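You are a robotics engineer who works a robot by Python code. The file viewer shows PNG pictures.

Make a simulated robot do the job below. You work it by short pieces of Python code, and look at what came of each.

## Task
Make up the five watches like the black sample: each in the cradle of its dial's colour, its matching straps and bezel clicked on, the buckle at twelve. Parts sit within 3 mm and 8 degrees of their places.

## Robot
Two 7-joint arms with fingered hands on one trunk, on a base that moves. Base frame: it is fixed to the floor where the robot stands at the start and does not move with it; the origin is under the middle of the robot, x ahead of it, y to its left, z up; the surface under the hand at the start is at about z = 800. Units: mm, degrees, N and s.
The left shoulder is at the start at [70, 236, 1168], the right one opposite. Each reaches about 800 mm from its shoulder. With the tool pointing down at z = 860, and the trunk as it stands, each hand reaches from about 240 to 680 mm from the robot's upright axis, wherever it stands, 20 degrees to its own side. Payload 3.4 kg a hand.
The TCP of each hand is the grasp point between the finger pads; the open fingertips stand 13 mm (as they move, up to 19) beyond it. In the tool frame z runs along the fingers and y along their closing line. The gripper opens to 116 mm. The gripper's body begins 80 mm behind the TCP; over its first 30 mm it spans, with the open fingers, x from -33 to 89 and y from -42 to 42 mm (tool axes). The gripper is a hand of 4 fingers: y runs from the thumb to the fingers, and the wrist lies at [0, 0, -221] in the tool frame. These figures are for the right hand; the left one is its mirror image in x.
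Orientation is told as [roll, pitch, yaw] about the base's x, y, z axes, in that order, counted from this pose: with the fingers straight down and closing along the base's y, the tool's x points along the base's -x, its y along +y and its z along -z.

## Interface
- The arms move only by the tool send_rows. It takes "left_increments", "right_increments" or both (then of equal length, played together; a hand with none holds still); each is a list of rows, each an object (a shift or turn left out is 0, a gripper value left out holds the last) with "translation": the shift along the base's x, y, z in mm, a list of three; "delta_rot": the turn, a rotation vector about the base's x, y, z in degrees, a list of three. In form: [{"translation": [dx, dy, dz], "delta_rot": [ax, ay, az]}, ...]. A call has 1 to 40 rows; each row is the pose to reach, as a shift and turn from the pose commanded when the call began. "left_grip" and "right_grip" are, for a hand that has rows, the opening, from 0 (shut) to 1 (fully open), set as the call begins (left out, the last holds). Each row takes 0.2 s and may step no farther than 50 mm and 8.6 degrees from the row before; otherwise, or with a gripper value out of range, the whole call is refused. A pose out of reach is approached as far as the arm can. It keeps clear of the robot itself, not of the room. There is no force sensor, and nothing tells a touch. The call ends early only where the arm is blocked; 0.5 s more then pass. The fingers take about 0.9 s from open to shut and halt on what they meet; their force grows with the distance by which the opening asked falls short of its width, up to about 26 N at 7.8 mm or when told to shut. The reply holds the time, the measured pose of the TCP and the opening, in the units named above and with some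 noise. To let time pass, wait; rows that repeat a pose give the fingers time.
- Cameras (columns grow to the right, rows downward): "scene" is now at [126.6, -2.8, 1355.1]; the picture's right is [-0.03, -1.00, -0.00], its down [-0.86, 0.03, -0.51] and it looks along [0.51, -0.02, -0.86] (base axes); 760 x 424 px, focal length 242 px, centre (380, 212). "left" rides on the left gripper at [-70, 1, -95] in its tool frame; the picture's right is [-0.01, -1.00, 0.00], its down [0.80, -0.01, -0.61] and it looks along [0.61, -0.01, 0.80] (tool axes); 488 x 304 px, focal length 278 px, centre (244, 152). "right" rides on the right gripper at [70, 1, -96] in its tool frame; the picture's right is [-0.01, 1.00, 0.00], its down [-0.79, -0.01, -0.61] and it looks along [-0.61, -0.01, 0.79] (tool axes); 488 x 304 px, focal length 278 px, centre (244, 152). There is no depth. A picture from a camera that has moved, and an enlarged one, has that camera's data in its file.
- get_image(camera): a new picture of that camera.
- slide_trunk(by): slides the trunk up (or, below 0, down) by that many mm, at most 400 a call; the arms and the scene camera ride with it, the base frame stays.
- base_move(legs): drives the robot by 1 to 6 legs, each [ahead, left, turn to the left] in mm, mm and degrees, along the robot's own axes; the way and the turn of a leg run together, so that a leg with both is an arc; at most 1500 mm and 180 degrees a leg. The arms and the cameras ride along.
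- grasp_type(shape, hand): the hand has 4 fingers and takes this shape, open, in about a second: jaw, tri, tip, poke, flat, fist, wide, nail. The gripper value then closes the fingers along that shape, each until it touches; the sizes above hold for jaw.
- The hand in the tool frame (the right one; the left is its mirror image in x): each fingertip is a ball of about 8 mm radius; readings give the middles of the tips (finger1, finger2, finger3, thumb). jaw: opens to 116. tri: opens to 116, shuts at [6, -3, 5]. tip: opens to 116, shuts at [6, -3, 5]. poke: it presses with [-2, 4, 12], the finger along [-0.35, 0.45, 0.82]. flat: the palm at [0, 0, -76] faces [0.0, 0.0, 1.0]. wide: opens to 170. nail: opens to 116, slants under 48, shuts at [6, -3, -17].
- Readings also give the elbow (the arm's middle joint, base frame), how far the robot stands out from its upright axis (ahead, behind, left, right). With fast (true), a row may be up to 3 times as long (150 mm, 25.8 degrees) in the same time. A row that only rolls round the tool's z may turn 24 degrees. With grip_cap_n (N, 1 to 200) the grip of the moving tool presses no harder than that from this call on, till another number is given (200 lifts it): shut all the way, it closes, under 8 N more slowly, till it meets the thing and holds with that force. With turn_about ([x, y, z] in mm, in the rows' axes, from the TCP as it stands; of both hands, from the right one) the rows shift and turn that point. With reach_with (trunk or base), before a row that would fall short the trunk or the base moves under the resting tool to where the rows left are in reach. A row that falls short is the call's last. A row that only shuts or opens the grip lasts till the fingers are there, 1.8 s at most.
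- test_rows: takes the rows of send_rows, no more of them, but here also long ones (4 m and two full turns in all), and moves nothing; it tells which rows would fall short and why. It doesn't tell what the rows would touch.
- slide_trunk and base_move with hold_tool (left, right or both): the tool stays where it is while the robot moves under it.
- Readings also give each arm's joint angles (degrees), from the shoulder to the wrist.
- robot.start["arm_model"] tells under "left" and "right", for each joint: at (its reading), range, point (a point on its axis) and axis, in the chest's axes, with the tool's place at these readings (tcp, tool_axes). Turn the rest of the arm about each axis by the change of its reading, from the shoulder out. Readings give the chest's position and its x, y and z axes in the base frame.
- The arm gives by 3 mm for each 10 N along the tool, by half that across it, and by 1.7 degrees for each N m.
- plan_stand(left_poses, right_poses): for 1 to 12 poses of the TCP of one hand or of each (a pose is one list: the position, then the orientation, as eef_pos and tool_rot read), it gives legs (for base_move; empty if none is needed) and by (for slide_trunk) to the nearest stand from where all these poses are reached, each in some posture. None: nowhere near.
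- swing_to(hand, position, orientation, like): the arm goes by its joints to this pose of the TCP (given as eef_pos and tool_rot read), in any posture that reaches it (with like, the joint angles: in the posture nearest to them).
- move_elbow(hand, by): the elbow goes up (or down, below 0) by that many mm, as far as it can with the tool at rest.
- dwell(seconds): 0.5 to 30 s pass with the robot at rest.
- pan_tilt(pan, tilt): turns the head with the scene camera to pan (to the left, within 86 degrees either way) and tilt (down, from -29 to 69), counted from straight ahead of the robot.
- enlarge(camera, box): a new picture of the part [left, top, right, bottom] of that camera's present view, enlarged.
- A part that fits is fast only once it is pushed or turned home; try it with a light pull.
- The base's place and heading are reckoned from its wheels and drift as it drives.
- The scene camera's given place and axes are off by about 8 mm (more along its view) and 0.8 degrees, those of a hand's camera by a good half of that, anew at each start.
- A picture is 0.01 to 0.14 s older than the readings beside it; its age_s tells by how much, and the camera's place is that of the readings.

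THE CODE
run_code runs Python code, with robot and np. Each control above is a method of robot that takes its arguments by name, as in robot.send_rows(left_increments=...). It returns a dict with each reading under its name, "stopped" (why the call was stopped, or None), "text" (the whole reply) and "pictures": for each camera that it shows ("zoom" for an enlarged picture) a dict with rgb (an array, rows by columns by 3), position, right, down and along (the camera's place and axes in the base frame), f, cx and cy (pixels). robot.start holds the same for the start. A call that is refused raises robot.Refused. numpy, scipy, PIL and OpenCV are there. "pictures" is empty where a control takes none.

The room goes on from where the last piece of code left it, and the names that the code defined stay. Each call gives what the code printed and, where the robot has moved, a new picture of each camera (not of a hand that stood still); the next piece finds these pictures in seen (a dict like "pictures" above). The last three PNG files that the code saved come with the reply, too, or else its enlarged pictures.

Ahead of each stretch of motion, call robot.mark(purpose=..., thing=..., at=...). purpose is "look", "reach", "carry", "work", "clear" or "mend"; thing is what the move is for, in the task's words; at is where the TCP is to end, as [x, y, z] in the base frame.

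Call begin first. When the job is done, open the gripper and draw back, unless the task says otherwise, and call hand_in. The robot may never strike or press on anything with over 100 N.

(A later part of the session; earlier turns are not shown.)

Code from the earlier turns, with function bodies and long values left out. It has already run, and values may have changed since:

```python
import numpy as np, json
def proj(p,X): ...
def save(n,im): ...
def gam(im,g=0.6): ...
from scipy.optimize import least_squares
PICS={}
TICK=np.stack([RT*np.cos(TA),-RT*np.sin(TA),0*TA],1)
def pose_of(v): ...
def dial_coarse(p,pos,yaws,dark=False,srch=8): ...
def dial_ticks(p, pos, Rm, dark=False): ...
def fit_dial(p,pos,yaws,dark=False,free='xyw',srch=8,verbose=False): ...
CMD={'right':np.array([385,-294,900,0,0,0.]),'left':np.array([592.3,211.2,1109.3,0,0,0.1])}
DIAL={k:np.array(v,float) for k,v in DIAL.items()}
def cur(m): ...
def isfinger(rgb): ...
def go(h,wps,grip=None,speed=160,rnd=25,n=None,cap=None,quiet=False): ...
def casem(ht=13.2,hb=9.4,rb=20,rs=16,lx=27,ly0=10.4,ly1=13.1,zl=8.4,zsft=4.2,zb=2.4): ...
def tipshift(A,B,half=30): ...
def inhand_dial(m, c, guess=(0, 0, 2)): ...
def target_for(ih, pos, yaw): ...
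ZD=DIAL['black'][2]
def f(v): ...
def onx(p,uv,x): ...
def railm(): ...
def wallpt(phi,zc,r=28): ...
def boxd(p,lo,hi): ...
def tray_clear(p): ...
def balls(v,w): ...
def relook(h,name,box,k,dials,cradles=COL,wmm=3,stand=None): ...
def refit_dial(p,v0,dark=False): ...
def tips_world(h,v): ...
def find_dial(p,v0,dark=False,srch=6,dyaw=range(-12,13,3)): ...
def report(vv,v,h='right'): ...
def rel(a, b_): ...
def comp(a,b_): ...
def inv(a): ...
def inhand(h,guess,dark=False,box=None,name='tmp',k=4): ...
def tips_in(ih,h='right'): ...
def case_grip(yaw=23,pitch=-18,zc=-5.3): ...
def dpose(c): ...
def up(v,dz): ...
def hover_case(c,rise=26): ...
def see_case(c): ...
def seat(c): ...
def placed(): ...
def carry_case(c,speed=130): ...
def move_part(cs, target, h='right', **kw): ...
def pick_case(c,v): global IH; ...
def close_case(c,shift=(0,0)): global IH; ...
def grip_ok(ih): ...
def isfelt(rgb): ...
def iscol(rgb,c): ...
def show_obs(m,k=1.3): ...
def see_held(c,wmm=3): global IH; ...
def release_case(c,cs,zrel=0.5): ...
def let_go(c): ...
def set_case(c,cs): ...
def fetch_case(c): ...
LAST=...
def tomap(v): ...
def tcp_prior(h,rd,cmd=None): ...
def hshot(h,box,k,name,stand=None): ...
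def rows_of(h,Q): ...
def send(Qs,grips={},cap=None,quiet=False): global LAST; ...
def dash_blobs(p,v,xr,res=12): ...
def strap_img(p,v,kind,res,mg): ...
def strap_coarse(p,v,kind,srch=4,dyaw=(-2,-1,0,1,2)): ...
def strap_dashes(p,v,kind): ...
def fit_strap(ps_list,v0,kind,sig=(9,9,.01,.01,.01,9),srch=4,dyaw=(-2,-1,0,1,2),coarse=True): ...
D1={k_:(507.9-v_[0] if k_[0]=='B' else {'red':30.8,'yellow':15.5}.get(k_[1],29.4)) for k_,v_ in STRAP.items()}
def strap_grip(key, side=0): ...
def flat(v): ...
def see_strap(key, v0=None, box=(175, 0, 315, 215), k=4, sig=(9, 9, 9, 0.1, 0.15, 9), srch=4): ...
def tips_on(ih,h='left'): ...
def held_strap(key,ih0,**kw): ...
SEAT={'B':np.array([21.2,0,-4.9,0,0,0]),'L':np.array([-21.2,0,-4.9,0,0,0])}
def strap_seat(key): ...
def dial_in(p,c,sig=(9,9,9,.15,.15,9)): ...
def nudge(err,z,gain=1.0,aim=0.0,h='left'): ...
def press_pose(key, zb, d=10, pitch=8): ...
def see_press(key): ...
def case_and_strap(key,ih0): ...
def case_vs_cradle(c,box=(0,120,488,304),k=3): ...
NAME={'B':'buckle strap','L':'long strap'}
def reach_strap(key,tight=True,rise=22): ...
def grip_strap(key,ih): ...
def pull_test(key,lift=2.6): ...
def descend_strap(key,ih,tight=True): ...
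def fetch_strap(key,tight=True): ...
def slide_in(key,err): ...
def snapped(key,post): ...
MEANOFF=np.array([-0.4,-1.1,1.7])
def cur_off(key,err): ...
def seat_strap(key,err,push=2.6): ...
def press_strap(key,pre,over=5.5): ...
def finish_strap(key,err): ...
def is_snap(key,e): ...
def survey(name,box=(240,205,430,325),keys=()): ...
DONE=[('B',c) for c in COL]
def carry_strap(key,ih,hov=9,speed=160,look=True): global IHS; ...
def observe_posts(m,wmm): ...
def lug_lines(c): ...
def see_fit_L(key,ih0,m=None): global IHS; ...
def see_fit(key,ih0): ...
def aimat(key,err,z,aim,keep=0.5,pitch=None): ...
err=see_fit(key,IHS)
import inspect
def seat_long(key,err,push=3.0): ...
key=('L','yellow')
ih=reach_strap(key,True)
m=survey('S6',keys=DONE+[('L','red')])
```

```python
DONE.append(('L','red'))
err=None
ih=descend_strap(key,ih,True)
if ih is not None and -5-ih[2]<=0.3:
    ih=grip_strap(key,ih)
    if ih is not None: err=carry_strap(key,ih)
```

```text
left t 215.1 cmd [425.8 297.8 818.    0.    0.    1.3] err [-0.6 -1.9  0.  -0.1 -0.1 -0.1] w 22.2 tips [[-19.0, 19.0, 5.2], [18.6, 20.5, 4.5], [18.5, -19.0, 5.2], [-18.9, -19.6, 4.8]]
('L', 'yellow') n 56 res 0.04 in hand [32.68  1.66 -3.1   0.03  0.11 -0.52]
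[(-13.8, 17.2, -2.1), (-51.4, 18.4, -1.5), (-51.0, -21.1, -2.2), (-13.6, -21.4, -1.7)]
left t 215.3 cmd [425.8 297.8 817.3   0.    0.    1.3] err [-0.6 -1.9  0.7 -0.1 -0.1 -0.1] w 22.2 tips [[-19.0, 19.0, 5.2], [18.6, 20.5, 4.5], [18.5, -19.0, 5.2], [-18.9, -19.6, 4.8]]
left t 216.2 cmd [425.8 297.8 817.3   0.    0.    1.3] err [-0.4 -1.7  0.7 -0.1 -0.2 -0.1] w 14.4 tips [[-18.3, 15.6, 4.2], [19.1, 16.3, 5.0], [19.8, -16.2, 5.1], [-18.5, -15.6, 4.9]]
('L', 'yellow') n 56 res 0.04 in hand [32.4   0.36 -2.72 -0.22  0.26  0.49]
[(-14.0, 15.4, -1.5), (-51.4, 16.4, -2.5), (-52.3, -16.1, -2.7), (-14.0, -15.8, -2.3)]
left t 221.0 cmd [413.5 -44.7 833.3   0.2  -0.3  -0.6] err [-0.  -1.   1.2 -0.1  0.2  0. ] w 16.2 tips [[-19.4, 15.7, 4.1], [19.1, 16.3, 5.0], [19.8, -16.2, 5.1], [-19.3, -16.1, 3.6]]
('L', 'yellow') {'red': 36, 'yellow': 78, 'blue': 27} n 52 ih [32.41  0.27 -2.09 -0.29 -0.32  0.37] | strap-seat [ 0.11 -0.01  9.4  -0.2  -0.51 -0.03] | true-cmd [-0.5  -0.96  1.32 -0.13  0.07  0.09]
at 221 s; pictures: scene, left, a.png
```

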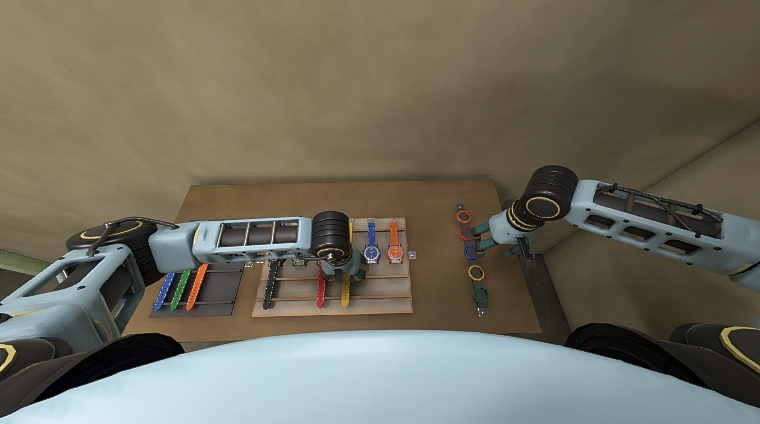

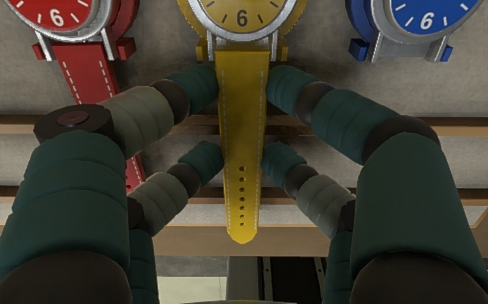

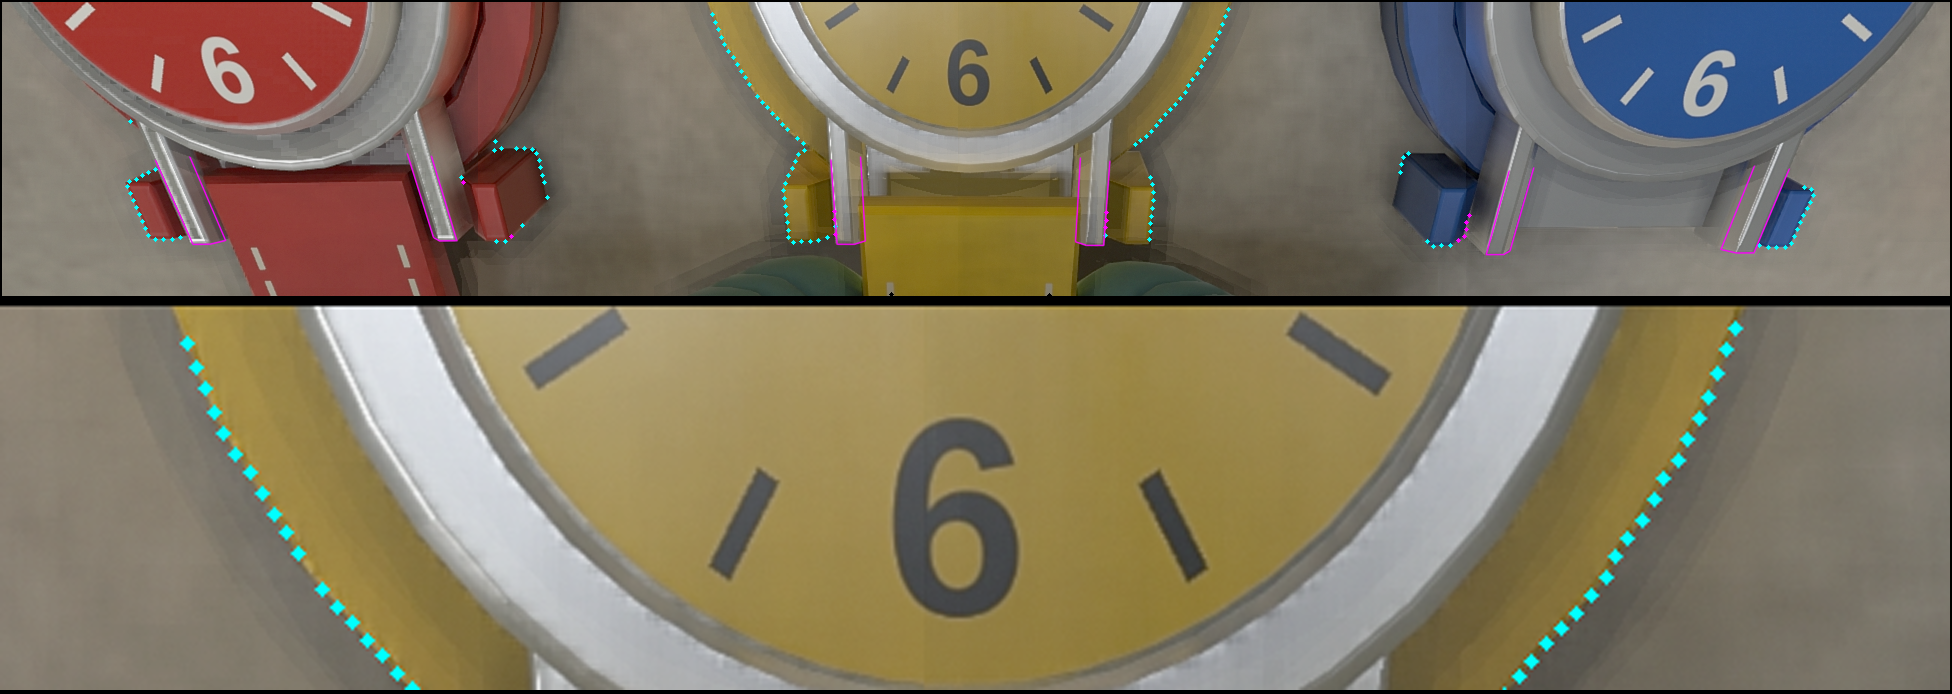

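```python
e2=seat_long(key,err)
print(e2,LAST['left_fingertips'])
```

```text
left t 222.3 cmd [413.1 -44.6 821.5   0.2   1.1  -0.6] err [-0.7 -2.7  1.7 -0.1  0.1  0. ] w 16.9 tips [[-19.4, 15.7, 4.1], [18.9, 14.5, 3.9], [18.9, -15.7, 4.3], [-19.3, -16.1, 3.6]]
('L', 'yellow') {'red': 38, 'yellow': 75, 'blue': 32} n 52 ih [32.54  0.26 -0.88 -0.11 -1.01  0.46] | strap-seat [-0.81 -0.17 -0.35  0.04  0.04  0.03] | true-cmd [-1.12 -1.15  2.84 -0.07 -0.    0.06]
left t 222.9 cmd [413.9 -44.5 822.2   0.2   1.1  -0.6] err [-1.4 -2.9  1.  -0.   0.1  0. ] w 16.9 tips [[-19.4, 15.7, 4.1], [19.1, 16.9, 4.1], [18.9, -15.7, 4.3], [-19.3, -16.1, 3.6]]
('L', 'yellow') {'red': 38, 'yellow': 75, 'blue': 29} n 52 ih [32.5   0.19 -0.79 -0.12 -1.02  0.43] | strap-seat [-0.86 -0.19 -0.33  0.03 -0.02  0.03] | true-cmd [-1.95 -1.2   2.05 -0.07 -0.06  0.09]
left t 223.3 cmd [414.8 -44.5 822.2   0.2   1.1  -0.6] err [-2.2 -2.9  1.  -0.   0.1  0. ] w 16.9 tips [[-19.4, 15.7, 4.1], [19.1, 16.9, 4.1], [18.9, -15.7, 4.3], [-19.3, -16.1, 3.6]]
('L', 'yellow') {'red': 40, 'yellow': 73, 'blue': 30} n 52 ih [32.42  0.25 -0.84 -0.15 -1.05  0.44] | strap-seat [-0.83 -0.24 -0.31  0.03 -0.03  0.05] | true-cmd [-2.7  -1.42  2.13 -0.04 -0.04  0.1 ]
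left t 225.0 cmd [414.8 -44.5 823.4   0.2   1.1  -0.6] err [-1.7 -2.   0.7  0.1  0.   0.1] w 36.0 tips [[-18.9, 25.2, 4.3], [19.7, 28.1, 5.1], [19.3, -27.8, 4.6], [-19.0, -25.7, 5.4]]
('L', 'yellow') {'red': 35, 'yellow': 78, 'blue': 28} n 52 ih [31.98  0.36 -1.19 -0.15 -1.14  0.78] | strap-seat [-0.68 -0.23 -0.22  0.02 -0.13  0.43] | true-cmd [-2.11 -1.54  1.36 -0.06 -0.04  0.13]
[-0.67521382 -0.23337781 -0.21954261  0.02201529 -0.13444381  0.42887987] [[-18.9, 25.2, 4.3], [19.7, 28.1, 5.1], [19.3, -27.8, 4.6], [-19.0, -25.7, 5.4]]
at 225 s; pictures: scene, left, a.png
```

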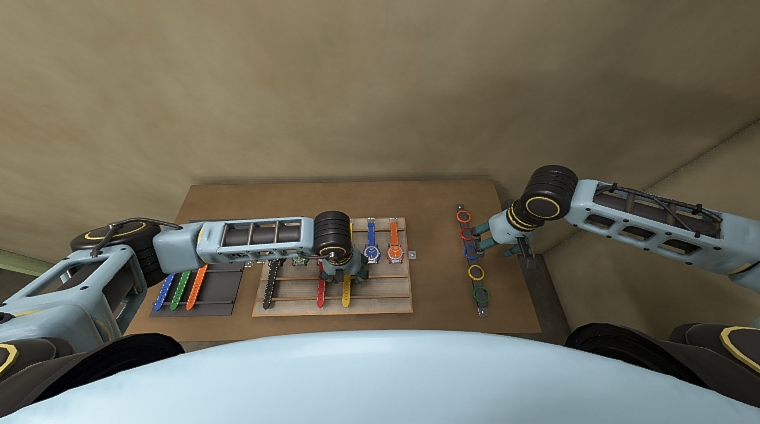

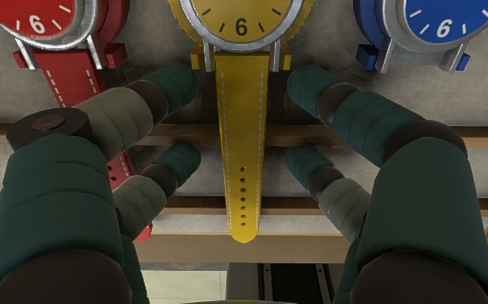

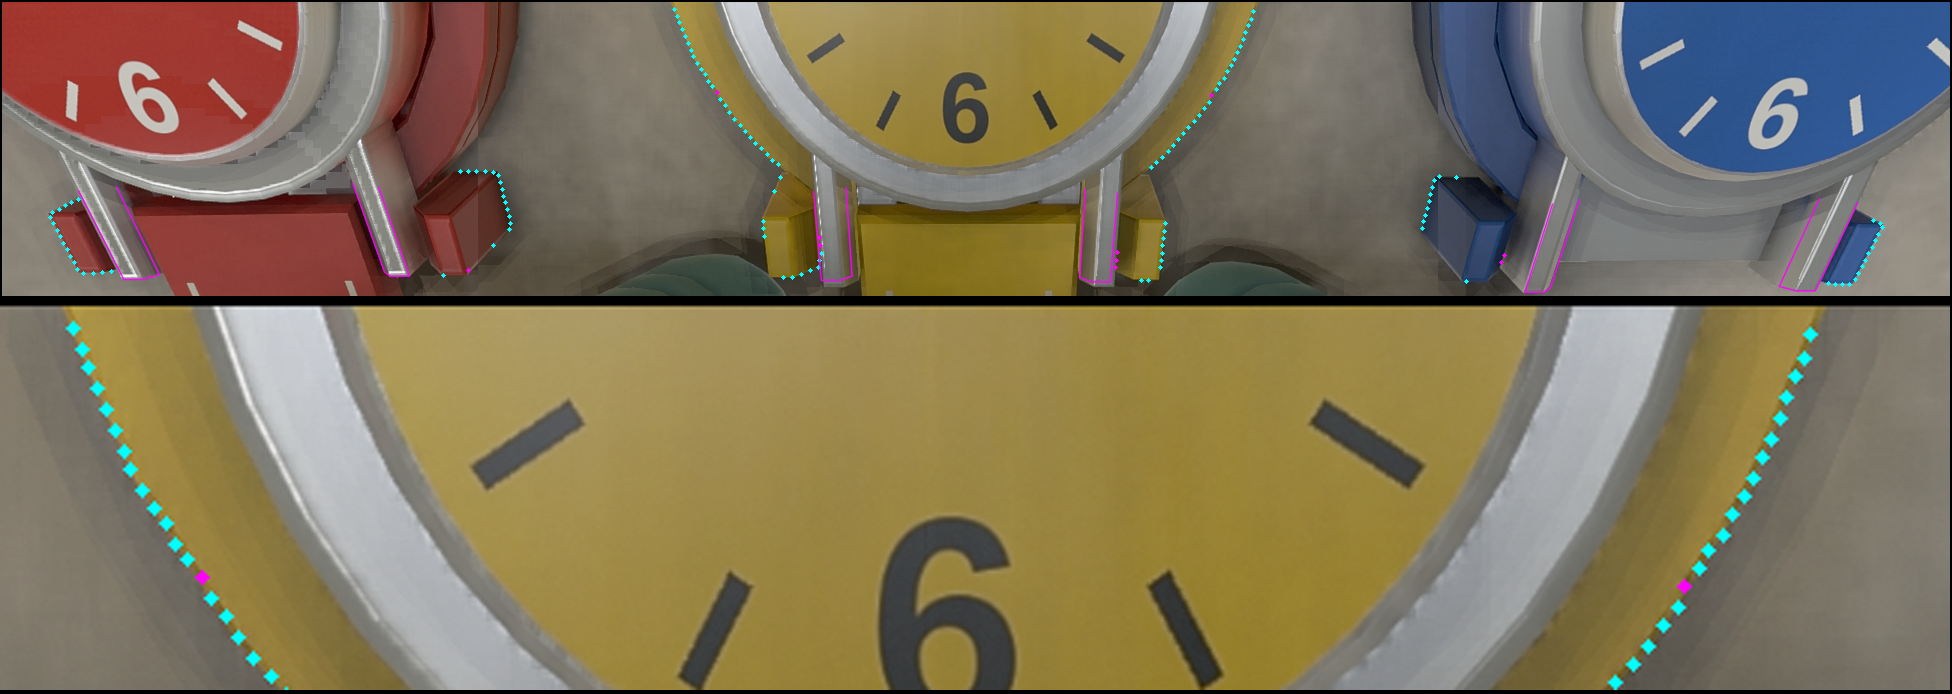

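```python
def strap_vs_dial(key):
    m=hshot('left',[165,0,335,222],4,'LD',1);m['noise']=PICS['LL']['noise'];m['tcp']=PICS['LL']['tcp'];p=cur(m);c=key[1]
    v_,ob,sc_,e=fit_dial(p,np.r_[DIAL[c][:2],ZD],[DIAL[c][3]],c=='yellow','xyw',3)
    s_,obs,e2=fit_strap(p,comp(v_,SEAT['L']),'L',sig=(9,9,.01,.01,.01,9),srch=2)
    print('dial',(v_-dpose(c)).round(2),len(ob),round(sc_,2),round(e,2),'strap',rel(comp(v_,SEAT['L']),s_).round(2),e2)
    return p
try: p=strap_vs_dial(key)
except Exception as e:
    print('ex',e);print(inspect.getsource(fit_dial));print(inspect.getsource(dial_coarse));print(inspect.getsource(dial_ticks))
```

```text
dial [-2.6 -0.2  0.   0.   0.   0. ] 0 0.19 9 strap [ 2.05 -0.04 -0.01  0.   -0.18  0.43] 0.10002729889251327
at 225 s; pictures: 1580_zoom.png, 1581_zoom.png, 1582_zoom.png
```

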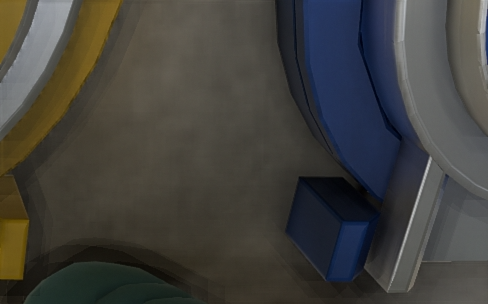

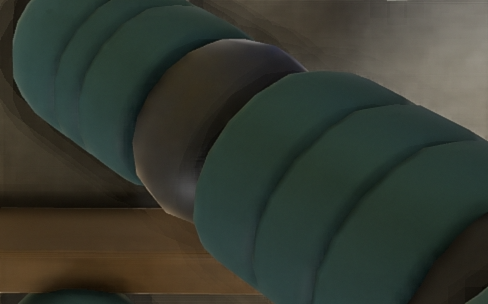

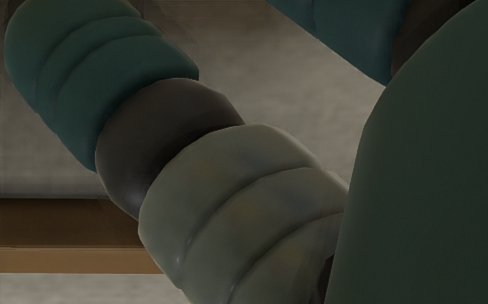

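```python
def strap_vs_dial(key,m=None):
    if m is None: m=hshot('left',[165,0,335,222],4,'LD',1)
    m['noise']=PICS['LL']['noise'];m['tcp']=PICS['LL']['tcp'];p=cur(m);c=key[1];v=dpose(c).copy();v[0]-=0.3
    for it in range(3):
        ob=[o for o in dial_ticks(p,*pose_of(v),c=='yellow') if o[1][1]>12]
        if len(ob)<2: print('dial not seen');return None
        ii=[o[0] for o in ob];uv=np.array([o[1] for o in ob])
        def f(z):
            w=v.copy();w[[0,1,5]]=z;ps,Rm=pose_of(w);return np.r_[(proj(p,TICK[ii]@Rm.T+ps)-uv).ravel(),(z[2]-DIAL[c][3])/1.0]
        so=least_squares(f,v[[0,1,5]]);v[[0,1,5]]=so.x
    s_,obs,e2=fit_strap(p,comp(v,SEAT['L']),'L',sig=(9,9,.01,.01,.01,9),srch=2)
    out=rel(comp(v,SEAT['L']),s_)
    print('dial',(v-dpose(c)).round(2),ii,so.fun.round(1),'strap',out.round(2),e2)
    return out
strap_vs_dial(key,PICS['LD'])
```

```text
dial [-0.55 -0.1   0.    0.    0.    0.35] [3, 4, 5, 6] [ 0.3 -0.3 -0.5  0.4 -0.   0.1  0.2 -0.1  0.3] strap [-0.   -0.01 -0.01  0.   -0.18  0.08] 0.09989334945453265
at 225 s; pictures: none, as the robot has not moved
```

```python
DONE.append(('L','yellow'));DIAL['yellow']=DIAL['yellow']+[-0.55,-0.1,0,0.35]
key=('L','orange')
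ih=reach_strap(key,True)
m=survey('S7',keys=DONE)
err=None
e=ih-inv(up(strap_grip(key,-1.4),14));print(e.round(1))
if abs(e[0])<2.5 and abs(e[1])<4 and abs(e[5])<4:
    ih=descend_strap(key,ih,True)
    if ih is not None and -5-ih[2]<=0.3:
        ih=grip_strap(key,ih)
        if ih is not None: err=carry_strap(key,ih)
```

```text
left t 229.2 cmd [401.4 335.7 831.8   0.    0.   -0.2] err [ 0.7  0.1  0.5 -0.1  0.3  0. ] w 25.4 tips [[-19.0, 19.6, 4.2], [18.6, 20.9, 4.8], [19.4, -20.9, 4.8], [-19.2, -20.7, 4.5]]
('L', 'orange') n 56 res 0.05 in hand [ 47.38  -0.14 -16.69   0.09  -0.07   0.29]
({'black': 10}, {'green': 19, 'red': 36, 'yellow': 39, 'blue': 38, 'orange': 39})
S7 [-0.34 -0.18 -0.14  0.04 -0.01  0.01] 0.17
black case - seat [ 0.04 -0.02 -0.02] 10 0.09 | B [0.01 0.01 0.02] 30 | L [0.06 0.03 0.04] 56 
green case - seat [0.48 0.28 0.38] 10 0.09 | B [-0.02 -0.02  0.19] 30 
red case - seat [ 0.44 -0.04  1.05] 10 0.09 | B [ 0.01  0.04 -0.61] 30 | L [0.05 0.03 0.16] 56 
yellow case - seat [ 0.01 -0.28  0.49] 10 0.07 | B [-0.01  0.01 -0.19] 30 | L [ 0.06  0.01 -0.01] 56 
blue case - seat [-0.05  0.13  0.69] 10 0.1 | B [-0.01 -0.01 -0.51] 30 
orange case - seat [ 0.02 -0.16 -0.39] 10 0.08 | B [ 0.01 -0.07  0.96] 30 
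[-1.  -1.5 -0.1  0.1 -0.1  0.3]
left t 230.4 cmd [400.4 332.9 817.5   0.    0.   -0.2] err [ 1.3 -0.8  1.  -0.1  0.3  0. ] w 25.4 tips [[-19.0, 19.6, 4.2], [18.6, 20.9, 4.8], [19.4, -20.9, 4.8], [-19.2, -20.7, 4.5]]
('L', 'orange') n 56 res 0.06 in hand [47.76  0.99 -3.39  0.11 -0.04 -1.07]
[(-29.1, 18.1, -0.8), (-66.7, 18.7, -1.4), (-66.7, -23.1, -1.3), (-28.1, -22.2, -1.1)]
left t 231.0 cmd [400.4 332.9 816.5   0.    0.   -0.2] err [ 0.9 -0.2  1.7 -0.1  0.3  0. ] w 25.4 tips [[-19.0, 19.6, 4.2], [18.6, 20.9, 4.8], [19.0, -19.8, 5.8], [-19.2, -20.7, 4.5]]
left t 232.0 cmd [400.4 332.9 816.5   0.    0.   -0.2] err [ 0.8 -0.7  1.4 -0.1  0.3  0. ] w 19.0 tips [[-19.0, 14.5, 3.7], [18.7, 16.3, 3.7], [19.8, -14.6, 5.1], [-19.3, -17.1, 4.6]]
('L', 'orange') n 56 res 0.06 in hand [47.69 -2.12 -1.59  0.09 -0.4  -2.19]
[(-29.3, 15.5, -1.9), (-67.1, 15.9, -1.7), (-67.0, -15.1, -3.0), (-27.8, -16.1, -2.8)]
left t 237.9 cmd [ 397.4 -171.6  832.6   -0.1    0.4    1.7] err [1.2 0.5 1.9 0.1 0.3 0.1] w 18.7 tips [[-19.0, 14.5, 3.7], [18.7, 16.3, 3.7], [18.6, -15.1, 4.6], [-19.3, -17.1, 4.6]]
('L', 'orange') {'blue': 15, 'orange': 39} n 56 ih [47.88 -2.32 -2.16  0.47  0.07 -2.31] | strap-seat [ 0.94  1.44  9.11  0.34  0.64 -0.04] | true-cmd [ 0.17  0.56  2.32 -0.03  0.17  0.08]
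at 238 s; pictures: scene, left, a.png
```

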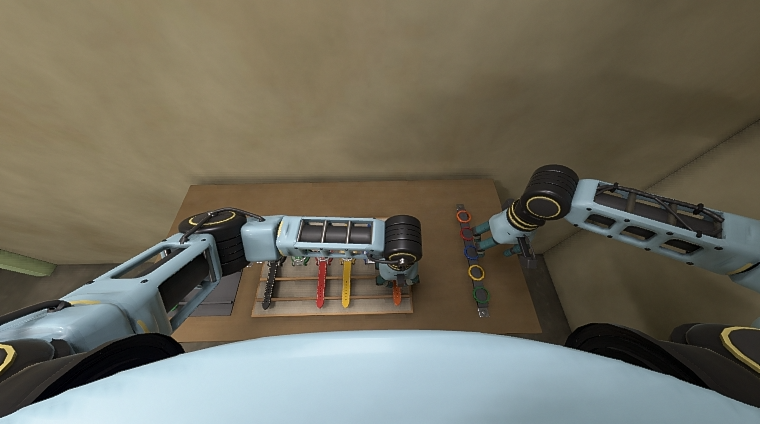

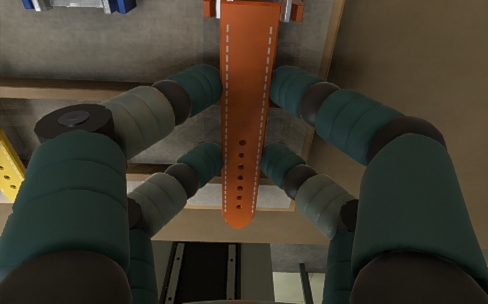

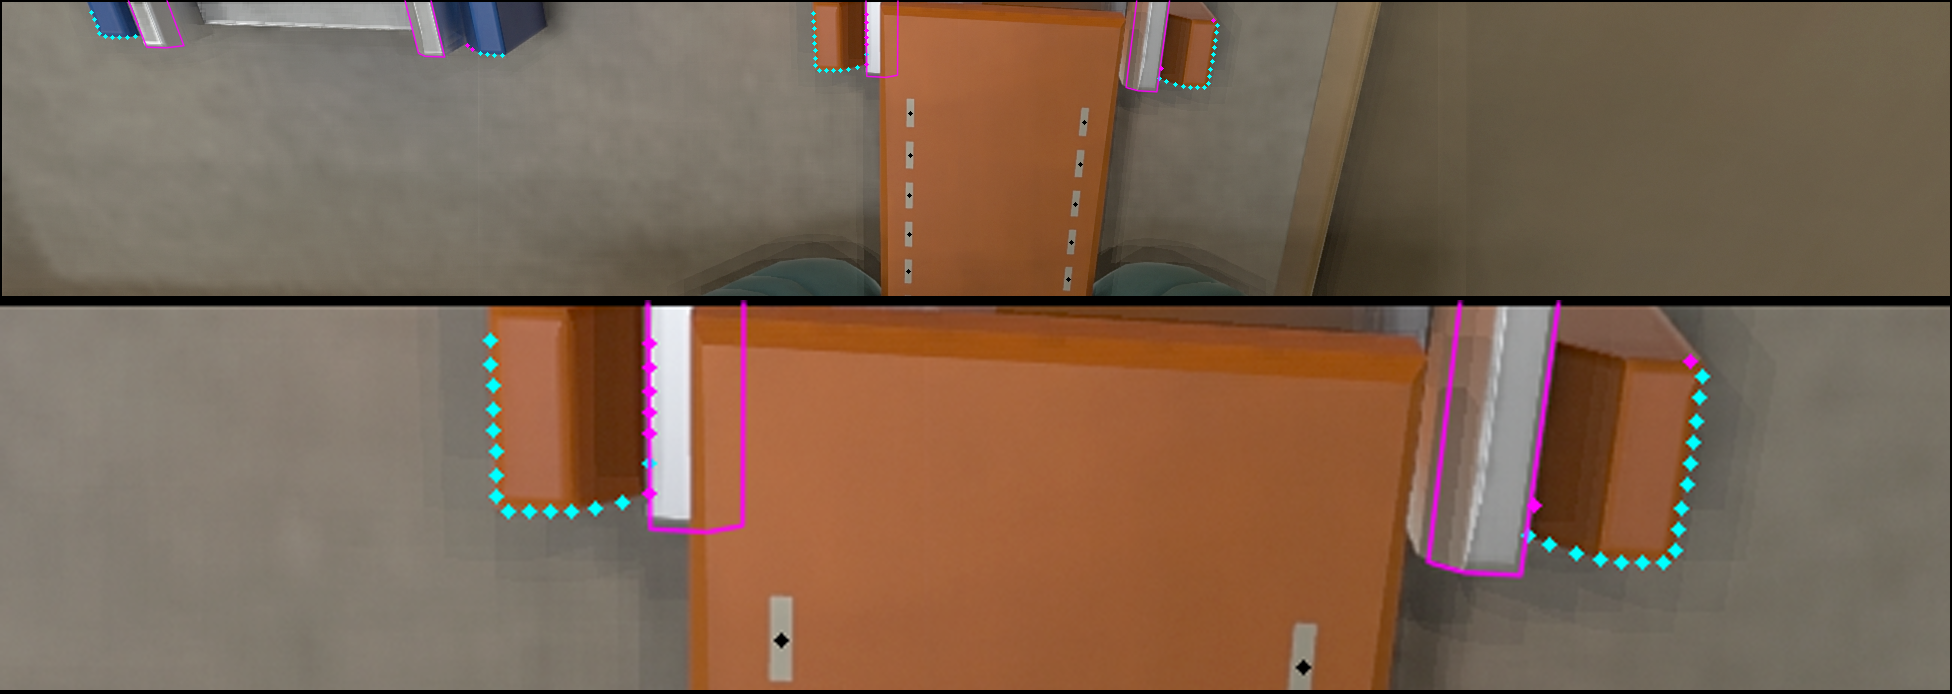

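```python
e2=seat_long(key,err)
print(e2,LAST['left_fingertips'])
```

```text
left t 238.8 cmd [ 396.4 -172.2  828.3   -0.1    0.6    1.7] err [-0.3 -0.3 -0.8  0.1  0.1  0.1] w 18.7 tips [[-19.0, 14.5, 3.7], [18.7, 16.3, 3.7], [18.6, -15.1, 4.6], [-19.3, -17.1, 4.6]]
('L', 'orange') {'blue': 11, 'orange': 31} n 56 ih [47.89 -2.3  -2.3   0.45  0.25 -2.27] | strap-seat [-2.    1.14  3.75  0.43  0.91 -0.02] | true-cmd [-1.82  0.87  1.54  0.07  0.09  0.07]
not lined up
None [[-19.0, 14.5, 3.7], [18.7, 16.3, 3.7], [18.6, -15.1, 4.6], [-19.3, -17.1, 4.6]]
at 239 s; pictures: scene, left, a.png
```

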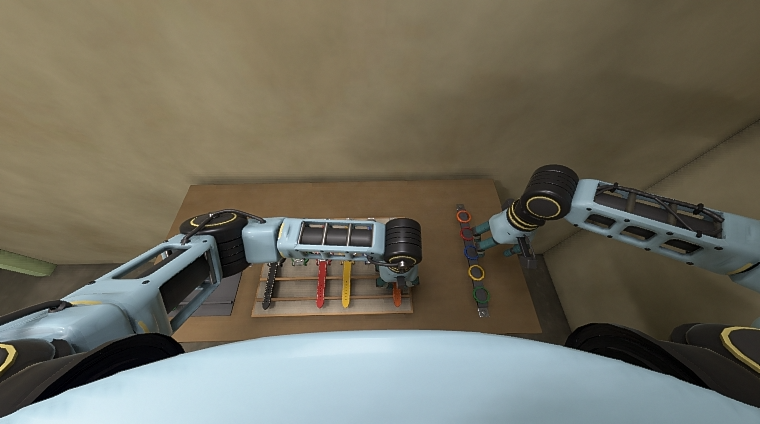

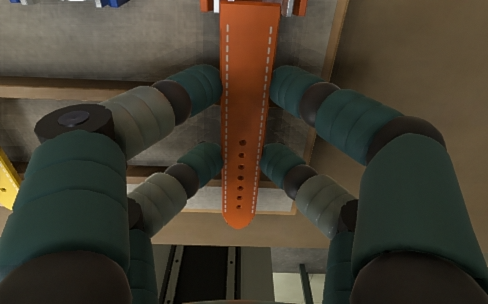

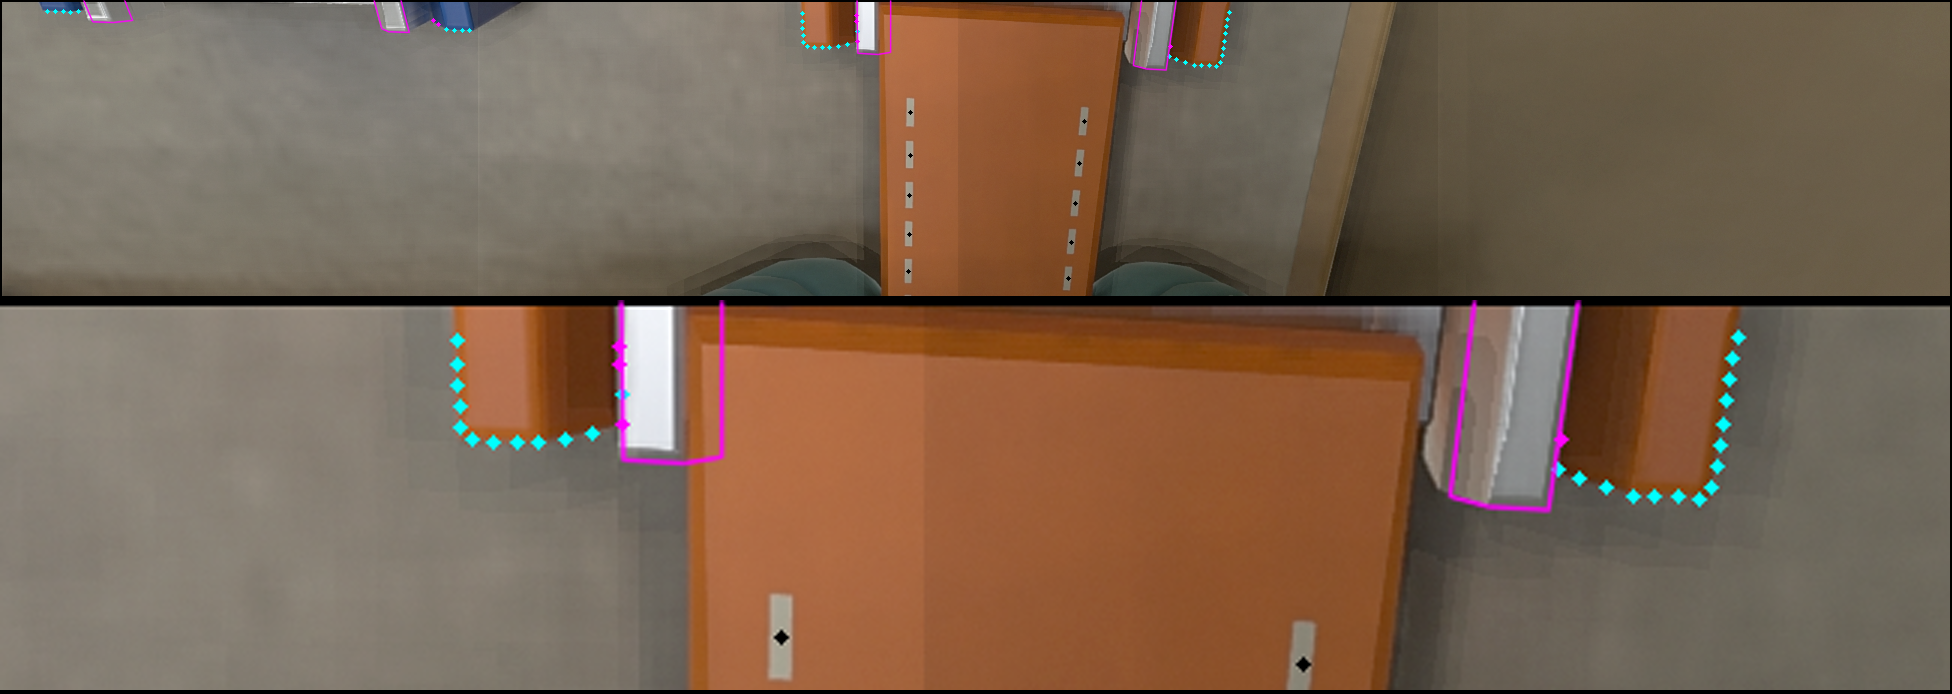

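```python
def finish_long(key,err,keep=0.8,push=3.0,aim=-0.3):
    b_=aimat(key,err,-push,aim,keep,0.8);go('left',[up(b_,push+min(4.0,err[2]-0.3)),b_],speed=30,rnd=1)
    err=see_fit(key,IHS)
    if err is None or err[2]>0.8 or abs(err[1])>0.8: print('not seated');return None
    if not -1.0<err[0]<0.9: err=slide_in(key,err)
    if not -0.9<-err[0]<1.1: print('not slid in');return None
    robot.mark(purpose='clear',thing='%s %s'%(key[1],NAME[key[0]]),at=[float(x) for x in CMD['left'][:3]+[0,0,20]])
    go('left',[up(CMD['left'],1.2)],grip=34,n=2)
    return see_fit(key,IHS)
err=np.array([-2.0,1.14,3.75,0.43,0.91,-0.02])
e2=finish_long(key,err)
print(e2,LAST['left_fingertips'])
```

```text
left t 239.6 cmd [ 397.9 -172.9  821.4   -0.1    0.5    1.7] err [-0.4 -2.1  1.9  0.1  0.2 -0. ] w 18.6 tips [[-19.0, 14.5, 3.7], [18.7, 16.3, 3.7], [18.6, -15.1, 4.6], [-19.3, -17.1, 4.6]]
('L', 'orange') {'blue': 9, 'orange': 41} n 56 ih [47.76 -2.12 -1.16  0.14 -0.59 -2.17] | strap-seat [ 0.35 -0.41 -0.36  0.15  0.01  0.05] | true-cmd [-0.77 -0.09  3.12  0.11  0.15  0.04]
left t 240.8 cmd [ 397.9 -172.9  822.6   -0.1    0.5    1.7] err [ 1.4 -0.5 -0.1  0.1  0.2  0.1] w 34.8 tips [[-19.1, 25.5, 4.3], [18.6, 25.1, 4.7], [18.5, -25.0, 5.3], [-19.3, -25.2, 4.1]]
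('L', 'orange') {'blue': 9, 'orange': 49} n 56 ih [46.88 -2.12 -0.41  0.15 -0.6  -2.15] | strap-seat [ 0.33 -0.37 -0.25  0.04 -0.    0.11] | true-cmd [ 0.09 -0.04  1.25 -0.02  0.14  0.07]
[ 0.33352411 -0.36690006 -0.24951841  0.04021618 -0.00368494  0.1061148 ] [[-19.1, 25.5, 4.3], [18.6, 25.1, 4.7], [18.5, -25.0, 5.3], [-19.3, -25.2, 4.1]]
at 241 s; pictures: scene, left, a.png
```

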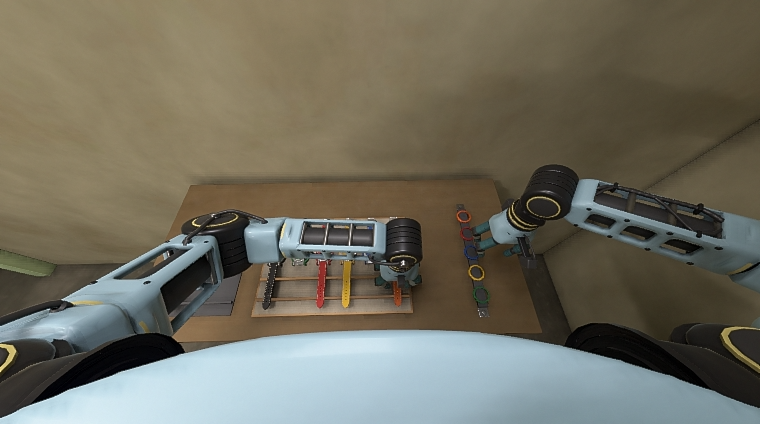

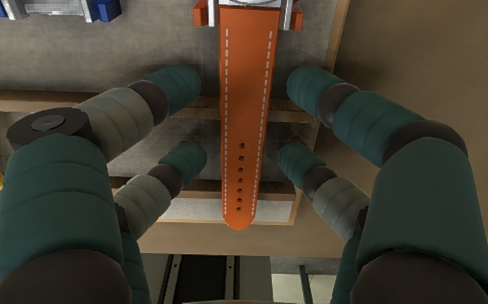

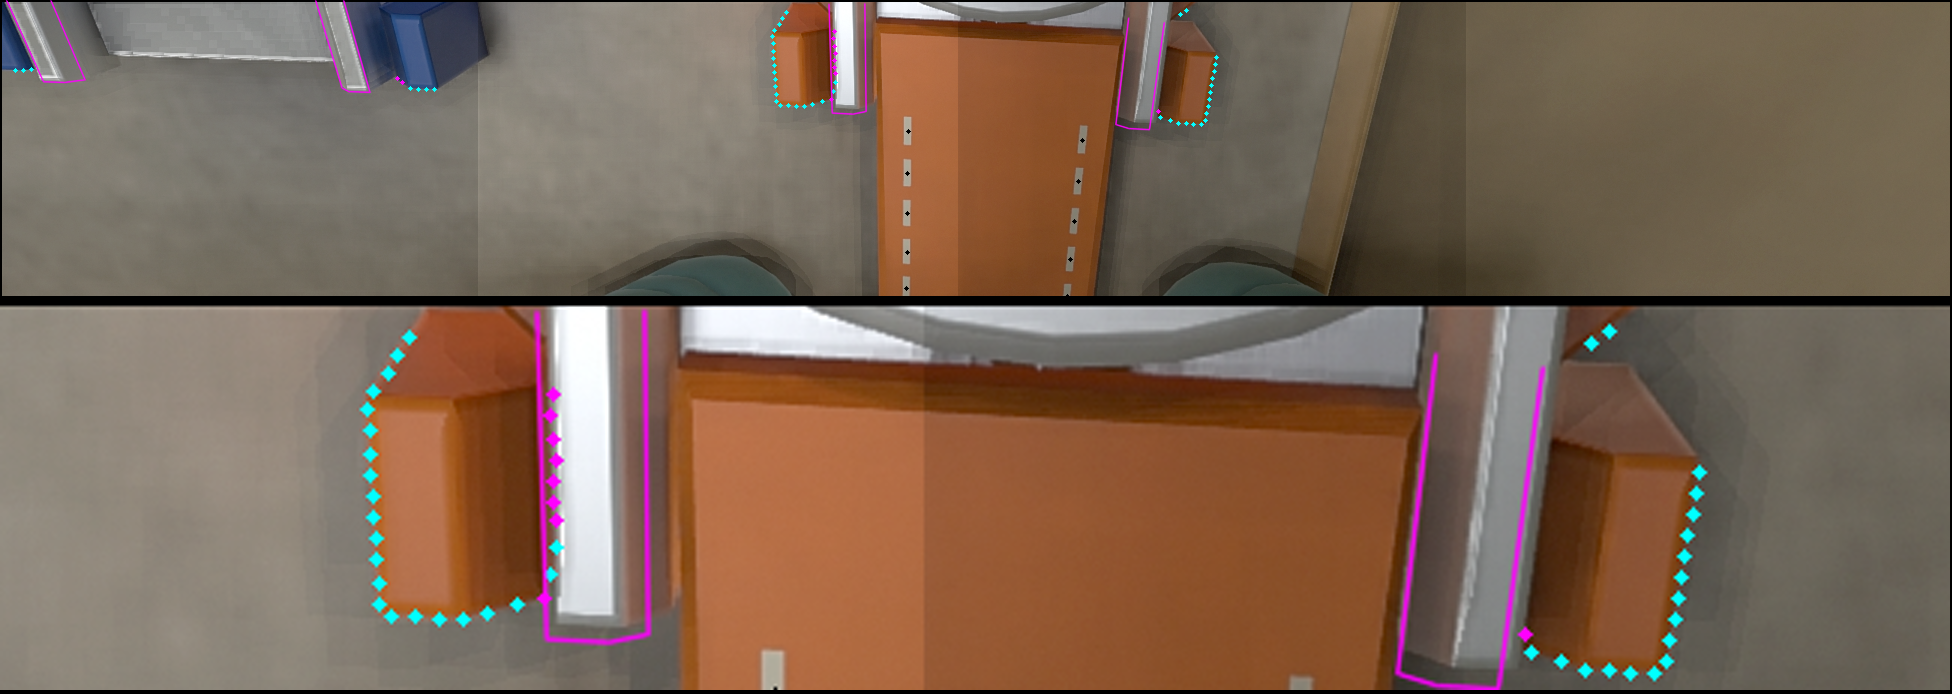

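```python
def next_strap(key,prev,tight=True,name='S8'):
    global err,ih
    ih=reach_strap(key,tight)
    m=survey(name,keys=DONE+[prev]);save('b.png',gam(m['rgb'],0.8))
    err=None
    e=ih-inv(up(strap_grip(key,-1.4 if tight else 0),14));print(e.round(1))
    if abs(e[0])<2.5 and abs(e[1])<4 and abs(e[5])<4:
        ih=descend_strap(key,ih,tight)
        if ih is not None and -5-ih[2]<=0.3:
            ih=grip_strap(key,ih)
            if ih is not None: err=carry_strap(key,ih)
key=('L','green')
next_strap(key,('L','orange'))
```

```text
left t 246.5 cmd [401.4 374.6 831.8   0.    0.   -0.2] err [ 0.1 -0.2 -0.5  0.1  0.1  0.4] w 23.3 tips [[-18.4, 19.6, 5.7], [19.0, 19.9, 5.0], [18.3, -19.8, 4.7], [-18.6, -20.7, 5.7]]
('L', 'green') n 56 res 0.06 in hand [ 47.91   0.13 -15.37  -0.06   0.03  -0.3 ]
({'black': 10}, {'green': 18, 'red': 36, 'yellow': 39, 'blue': 36, 'orange': 37})
S8 [-0.2  -0.15  0.    0.04 -0.    0.02] 0.18
black case - seat [ 0.03 -0.01 -0.04] 10 0.12 | B [ 0.02 -0.01  0.06] 30 | L [0.05 0.02 0.06] 56 
green case - seat [0.48 0.28 0.35] 10 0.09 | B [0.03 0.02 0.17] 30 
red case - seat [ 0.45 -0.04  1.04] 10 0.09 | B [-0.01  0.03 -0.59] 30 | L [0.05 0.01 0.17] 56 
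yellow case - seat [ 0.   -0.29  0.48] 10 0.07 | B [-0.    0.02 -0.18] 30 | L [ 0.05 -0.01 -0.  ] 56 
blue case - seat [-0.05  0.11  0.68] 10 0.09 | B [-0.01  0.   -0.5 ] 30 
orange case - seat [ 0.42 -0.48 -0.16] 10 0.09 | B [ 0.   -0.06  0.98] 30 | L [ 0.04 -0.03 -0.13] 56 
[-0.5 -1.3  1.2 -0.1  0.  -0.3]
left t 247.6 cmd [400.9 372.6 817.8   0.    0.   -0.2] err [-0.8 -2.5  1.   0.   0.1  0.4] w 23.3 tips [[-18.4, 19.6, 5.7], [19.0, 19.9, 5.0], [18.3, -19.8, 4.7], [-18.6, -20.7, 5.7]]
('L', 'green') n 56 res 0.06 in hand [48.32  1.19 -3.01 -0.01 -0.   -1.14]
[(-30.3, 17.8, -2.7), (-67.7, 17.4, -2.0), (-66.2, -22.3, -1.7), (-29.3, -22.5, -2.7)]
left t 248.6 cmd [400.9 372.6 817.8   0.    0.   -0.2] err [-1.1 -2.2  0.7  0.   0.1  0.4] w 15.6 tips [[-18.3, 15.9, 4.7], [19.7, 14.6, 3.7], [19.0, -16.1, 3.9], [-19.1, -14.7, 4.6]]
('L', 'green') n 56 res 0.06 in hand [48.4   0.4  -2.72 -0.25  0.47  0.68]
[(-29.9, 15.9, -2.2), (-67.9, 15.0, -1.5), (-67.6, -15.7, -1.8), (-29.5, -14.7, -2.2)]
left t 252.5 cmd [397.7  83.5 833.    0.3  -0.5  -0.5] err [ 1.9 -3.   1.  -0.3  0.4  0.2] w 15.8 tips [[-18.3, 15.9, 4.7], [19.7, 14.6, 3.7], [19.0, -16.1, 3.9], [-19.1, -14.7, 4.6]]
('L', 'green') {'green': 36, 'red': 39} n 56 ih [48.49  0.34 -2.94 -0.07  0.62  0.6 ] | strap-seat [ 1.69 -0.82  8.6   0.04  0.36  0.15] | true-cmd [ 1.02 -1.93  1.49 -0.15  0.21  0.23]
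at 253 s; pictures: scene, left, b.png, a.png
```

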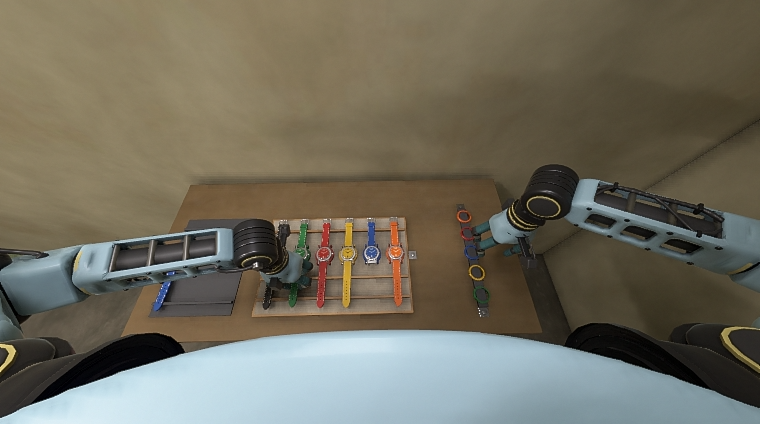

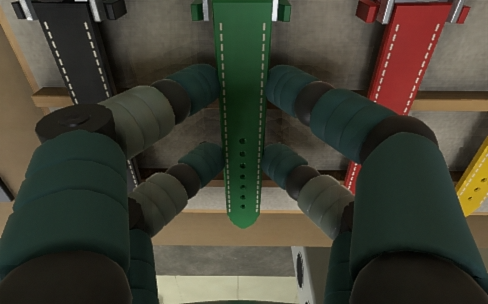

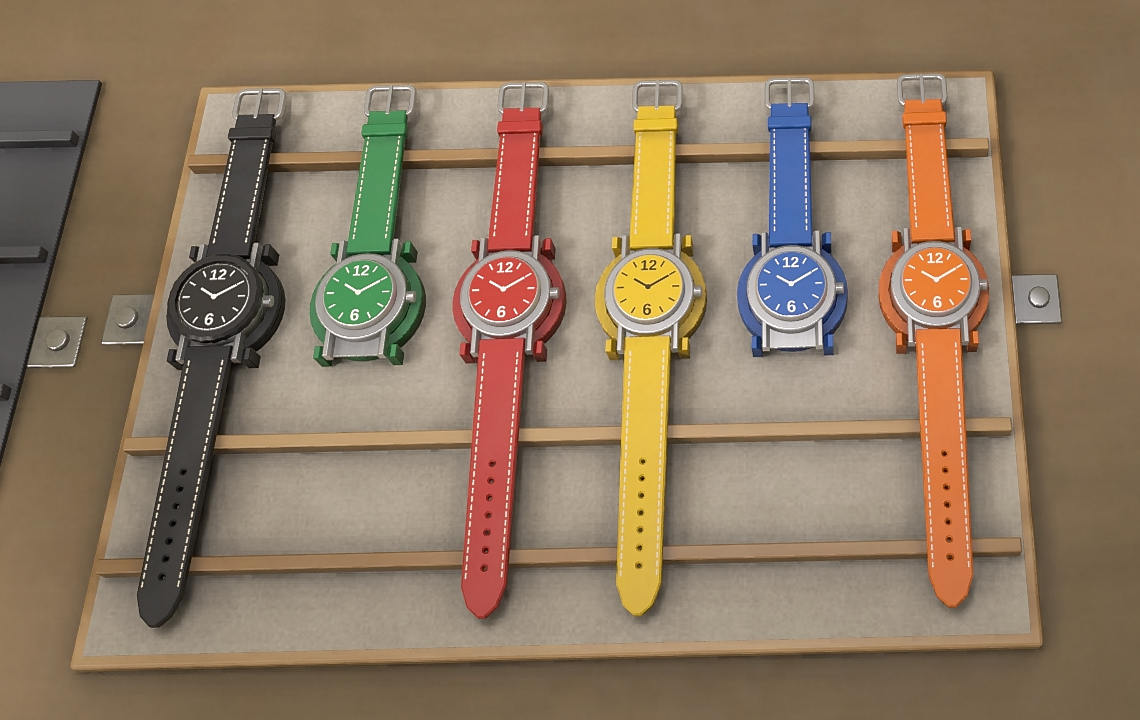

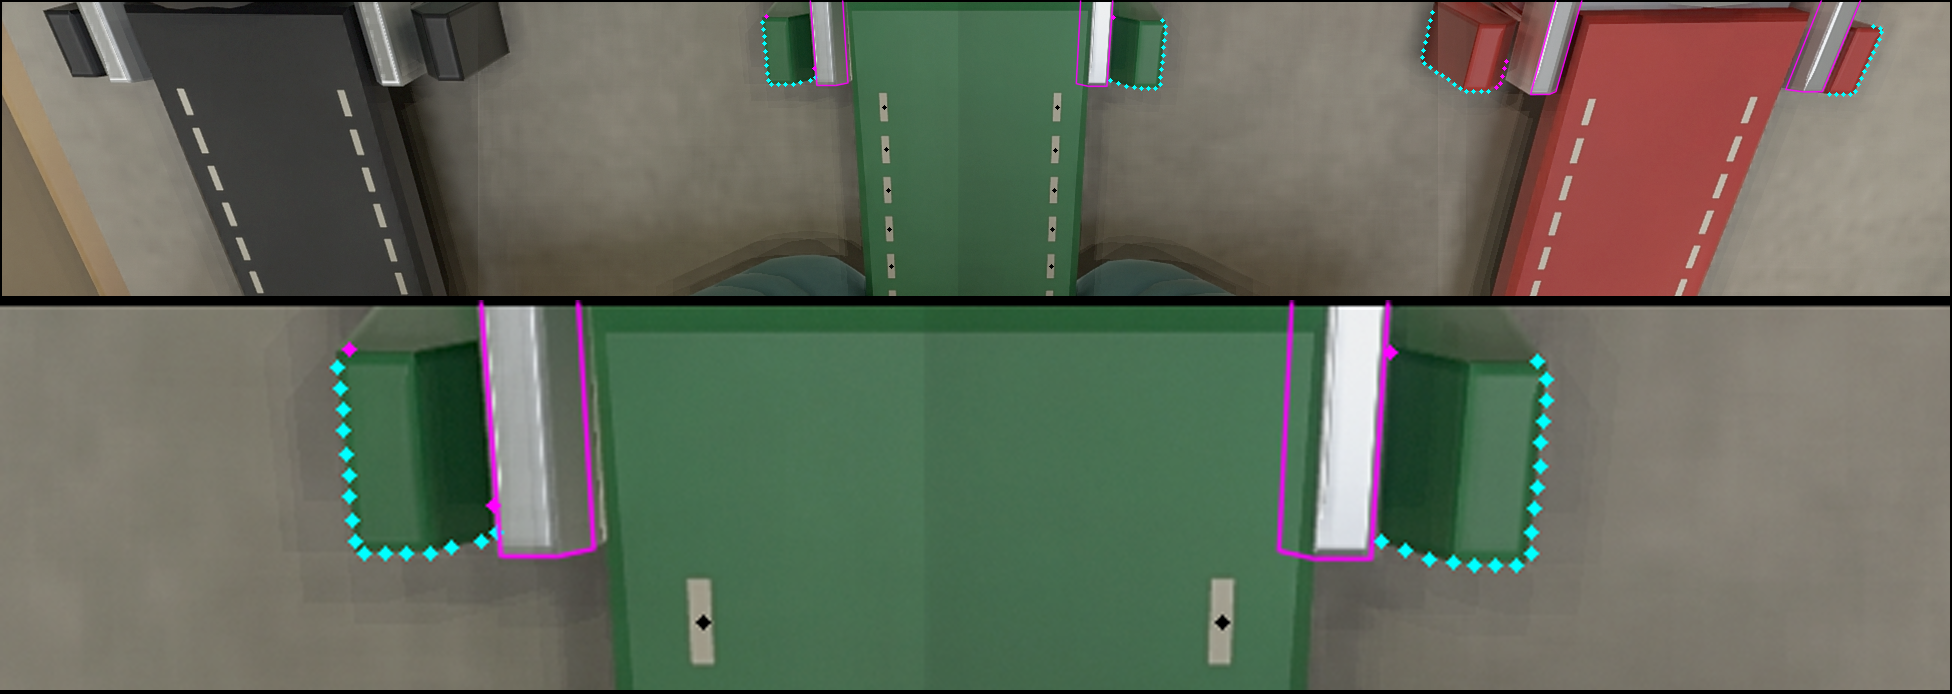

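```python
DONE.append(('L','orange'))
def seat_long(key,err):
    aim=-0.3
    if abs(err[1])>0.7 or abs(err[0]-aim)>0.8:
        b_=aimat(key,err,4.3,aim,0.5,0.8);go('left',[up(b_,2.0),b_],speed=30,rnd=1.5)
        err=see_fit(key,IHS)
        if err is None or abs(err[1])>1.6 or abs(err[0]-aim)>2.0: print('not lined up');return None
    return finish_long(key,err,keep=0.7)
e2=seat_long(key,err)
print(e2,LAST['left_fingertips'])
```

```text
left t 253.6 cmd [396.5  83.9 829.    0.3  -0.   -0.5] err [ 0.1  0.  -0.6 -0.3 -0.1  0.2] w 15.8 tips [[-18.3, 15.9, 4.7], [19.7, 14.6, 3.7], [19.0, -16.1, 3.9], [-19.1, -14.7, 4.6]]
('L', 'green') {'green': 31, 'red': 30} n 56 ih [48.49  0.33 -2.93 -0.05  0.61  0.6 ] | strap-seat [-1.33  1.42  4.18  0.06  0.56  0.18] | true-cmd [-0.74 -0.13  1.26 -0.15 -0.02  0.26]
left t 254.7 cmd [397.4  82.8 821.9   0.3   0.2  -0.5] err [-0.1 -0.7  1.2 -0.1  0.2  0.2] w 16.1 tips [[-18.3, 15.9, 4.7], [19.3, 16.1, 3.3], [19.0, -16.1, 3.9], [-19.1, -14.7, 4.6]]
('L', 'green') {'green': 36, 'red': 26} n 56 ih [48.54  0.28 -1.32 -0.17 -0.27  0.33] | strap-seat [-0.22  0.29 -0.26 -0.01  0.08 -0.12] | true-cmd [-0.61 -0.05  2.65 -0.1   0.13  0.23]
left t 256.1 cmd [397.4  82.8 823.1   0.3   0.2  -0.5] err [ 0.3 -1.1  0.2 -0.2  0.2  0.2] w 34.7 tips [[-18.5, 25.3, 4.6], [19.6, 25.1, 4.2], [19.3, -24.1, 4.1], [-19.3, -25.0, 4.8]]
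('L', 'green') {'green': 38, 'red': 27} n 56 ih [48.34  0.58 -1.16 -0.09 -0.34  0.32] | strap-seat [-0.26  0.24 -0.18  0.04  0.04 -0.13] | true-cmd [-0.46 -0.4   1.4  -0.12  0.16  0.23]
[-0.26442239  0.24455969 -0.18017142  0.04233875  0.03963906 -0.12861592] [[-18.5, 25.3, 4.6], [19.6, 25.1, 4.2], [19.3, -24.1, 4.1], [-19.3, -25.0, 4.8]]
at 256 s; pictures: scene, left, a.png
```

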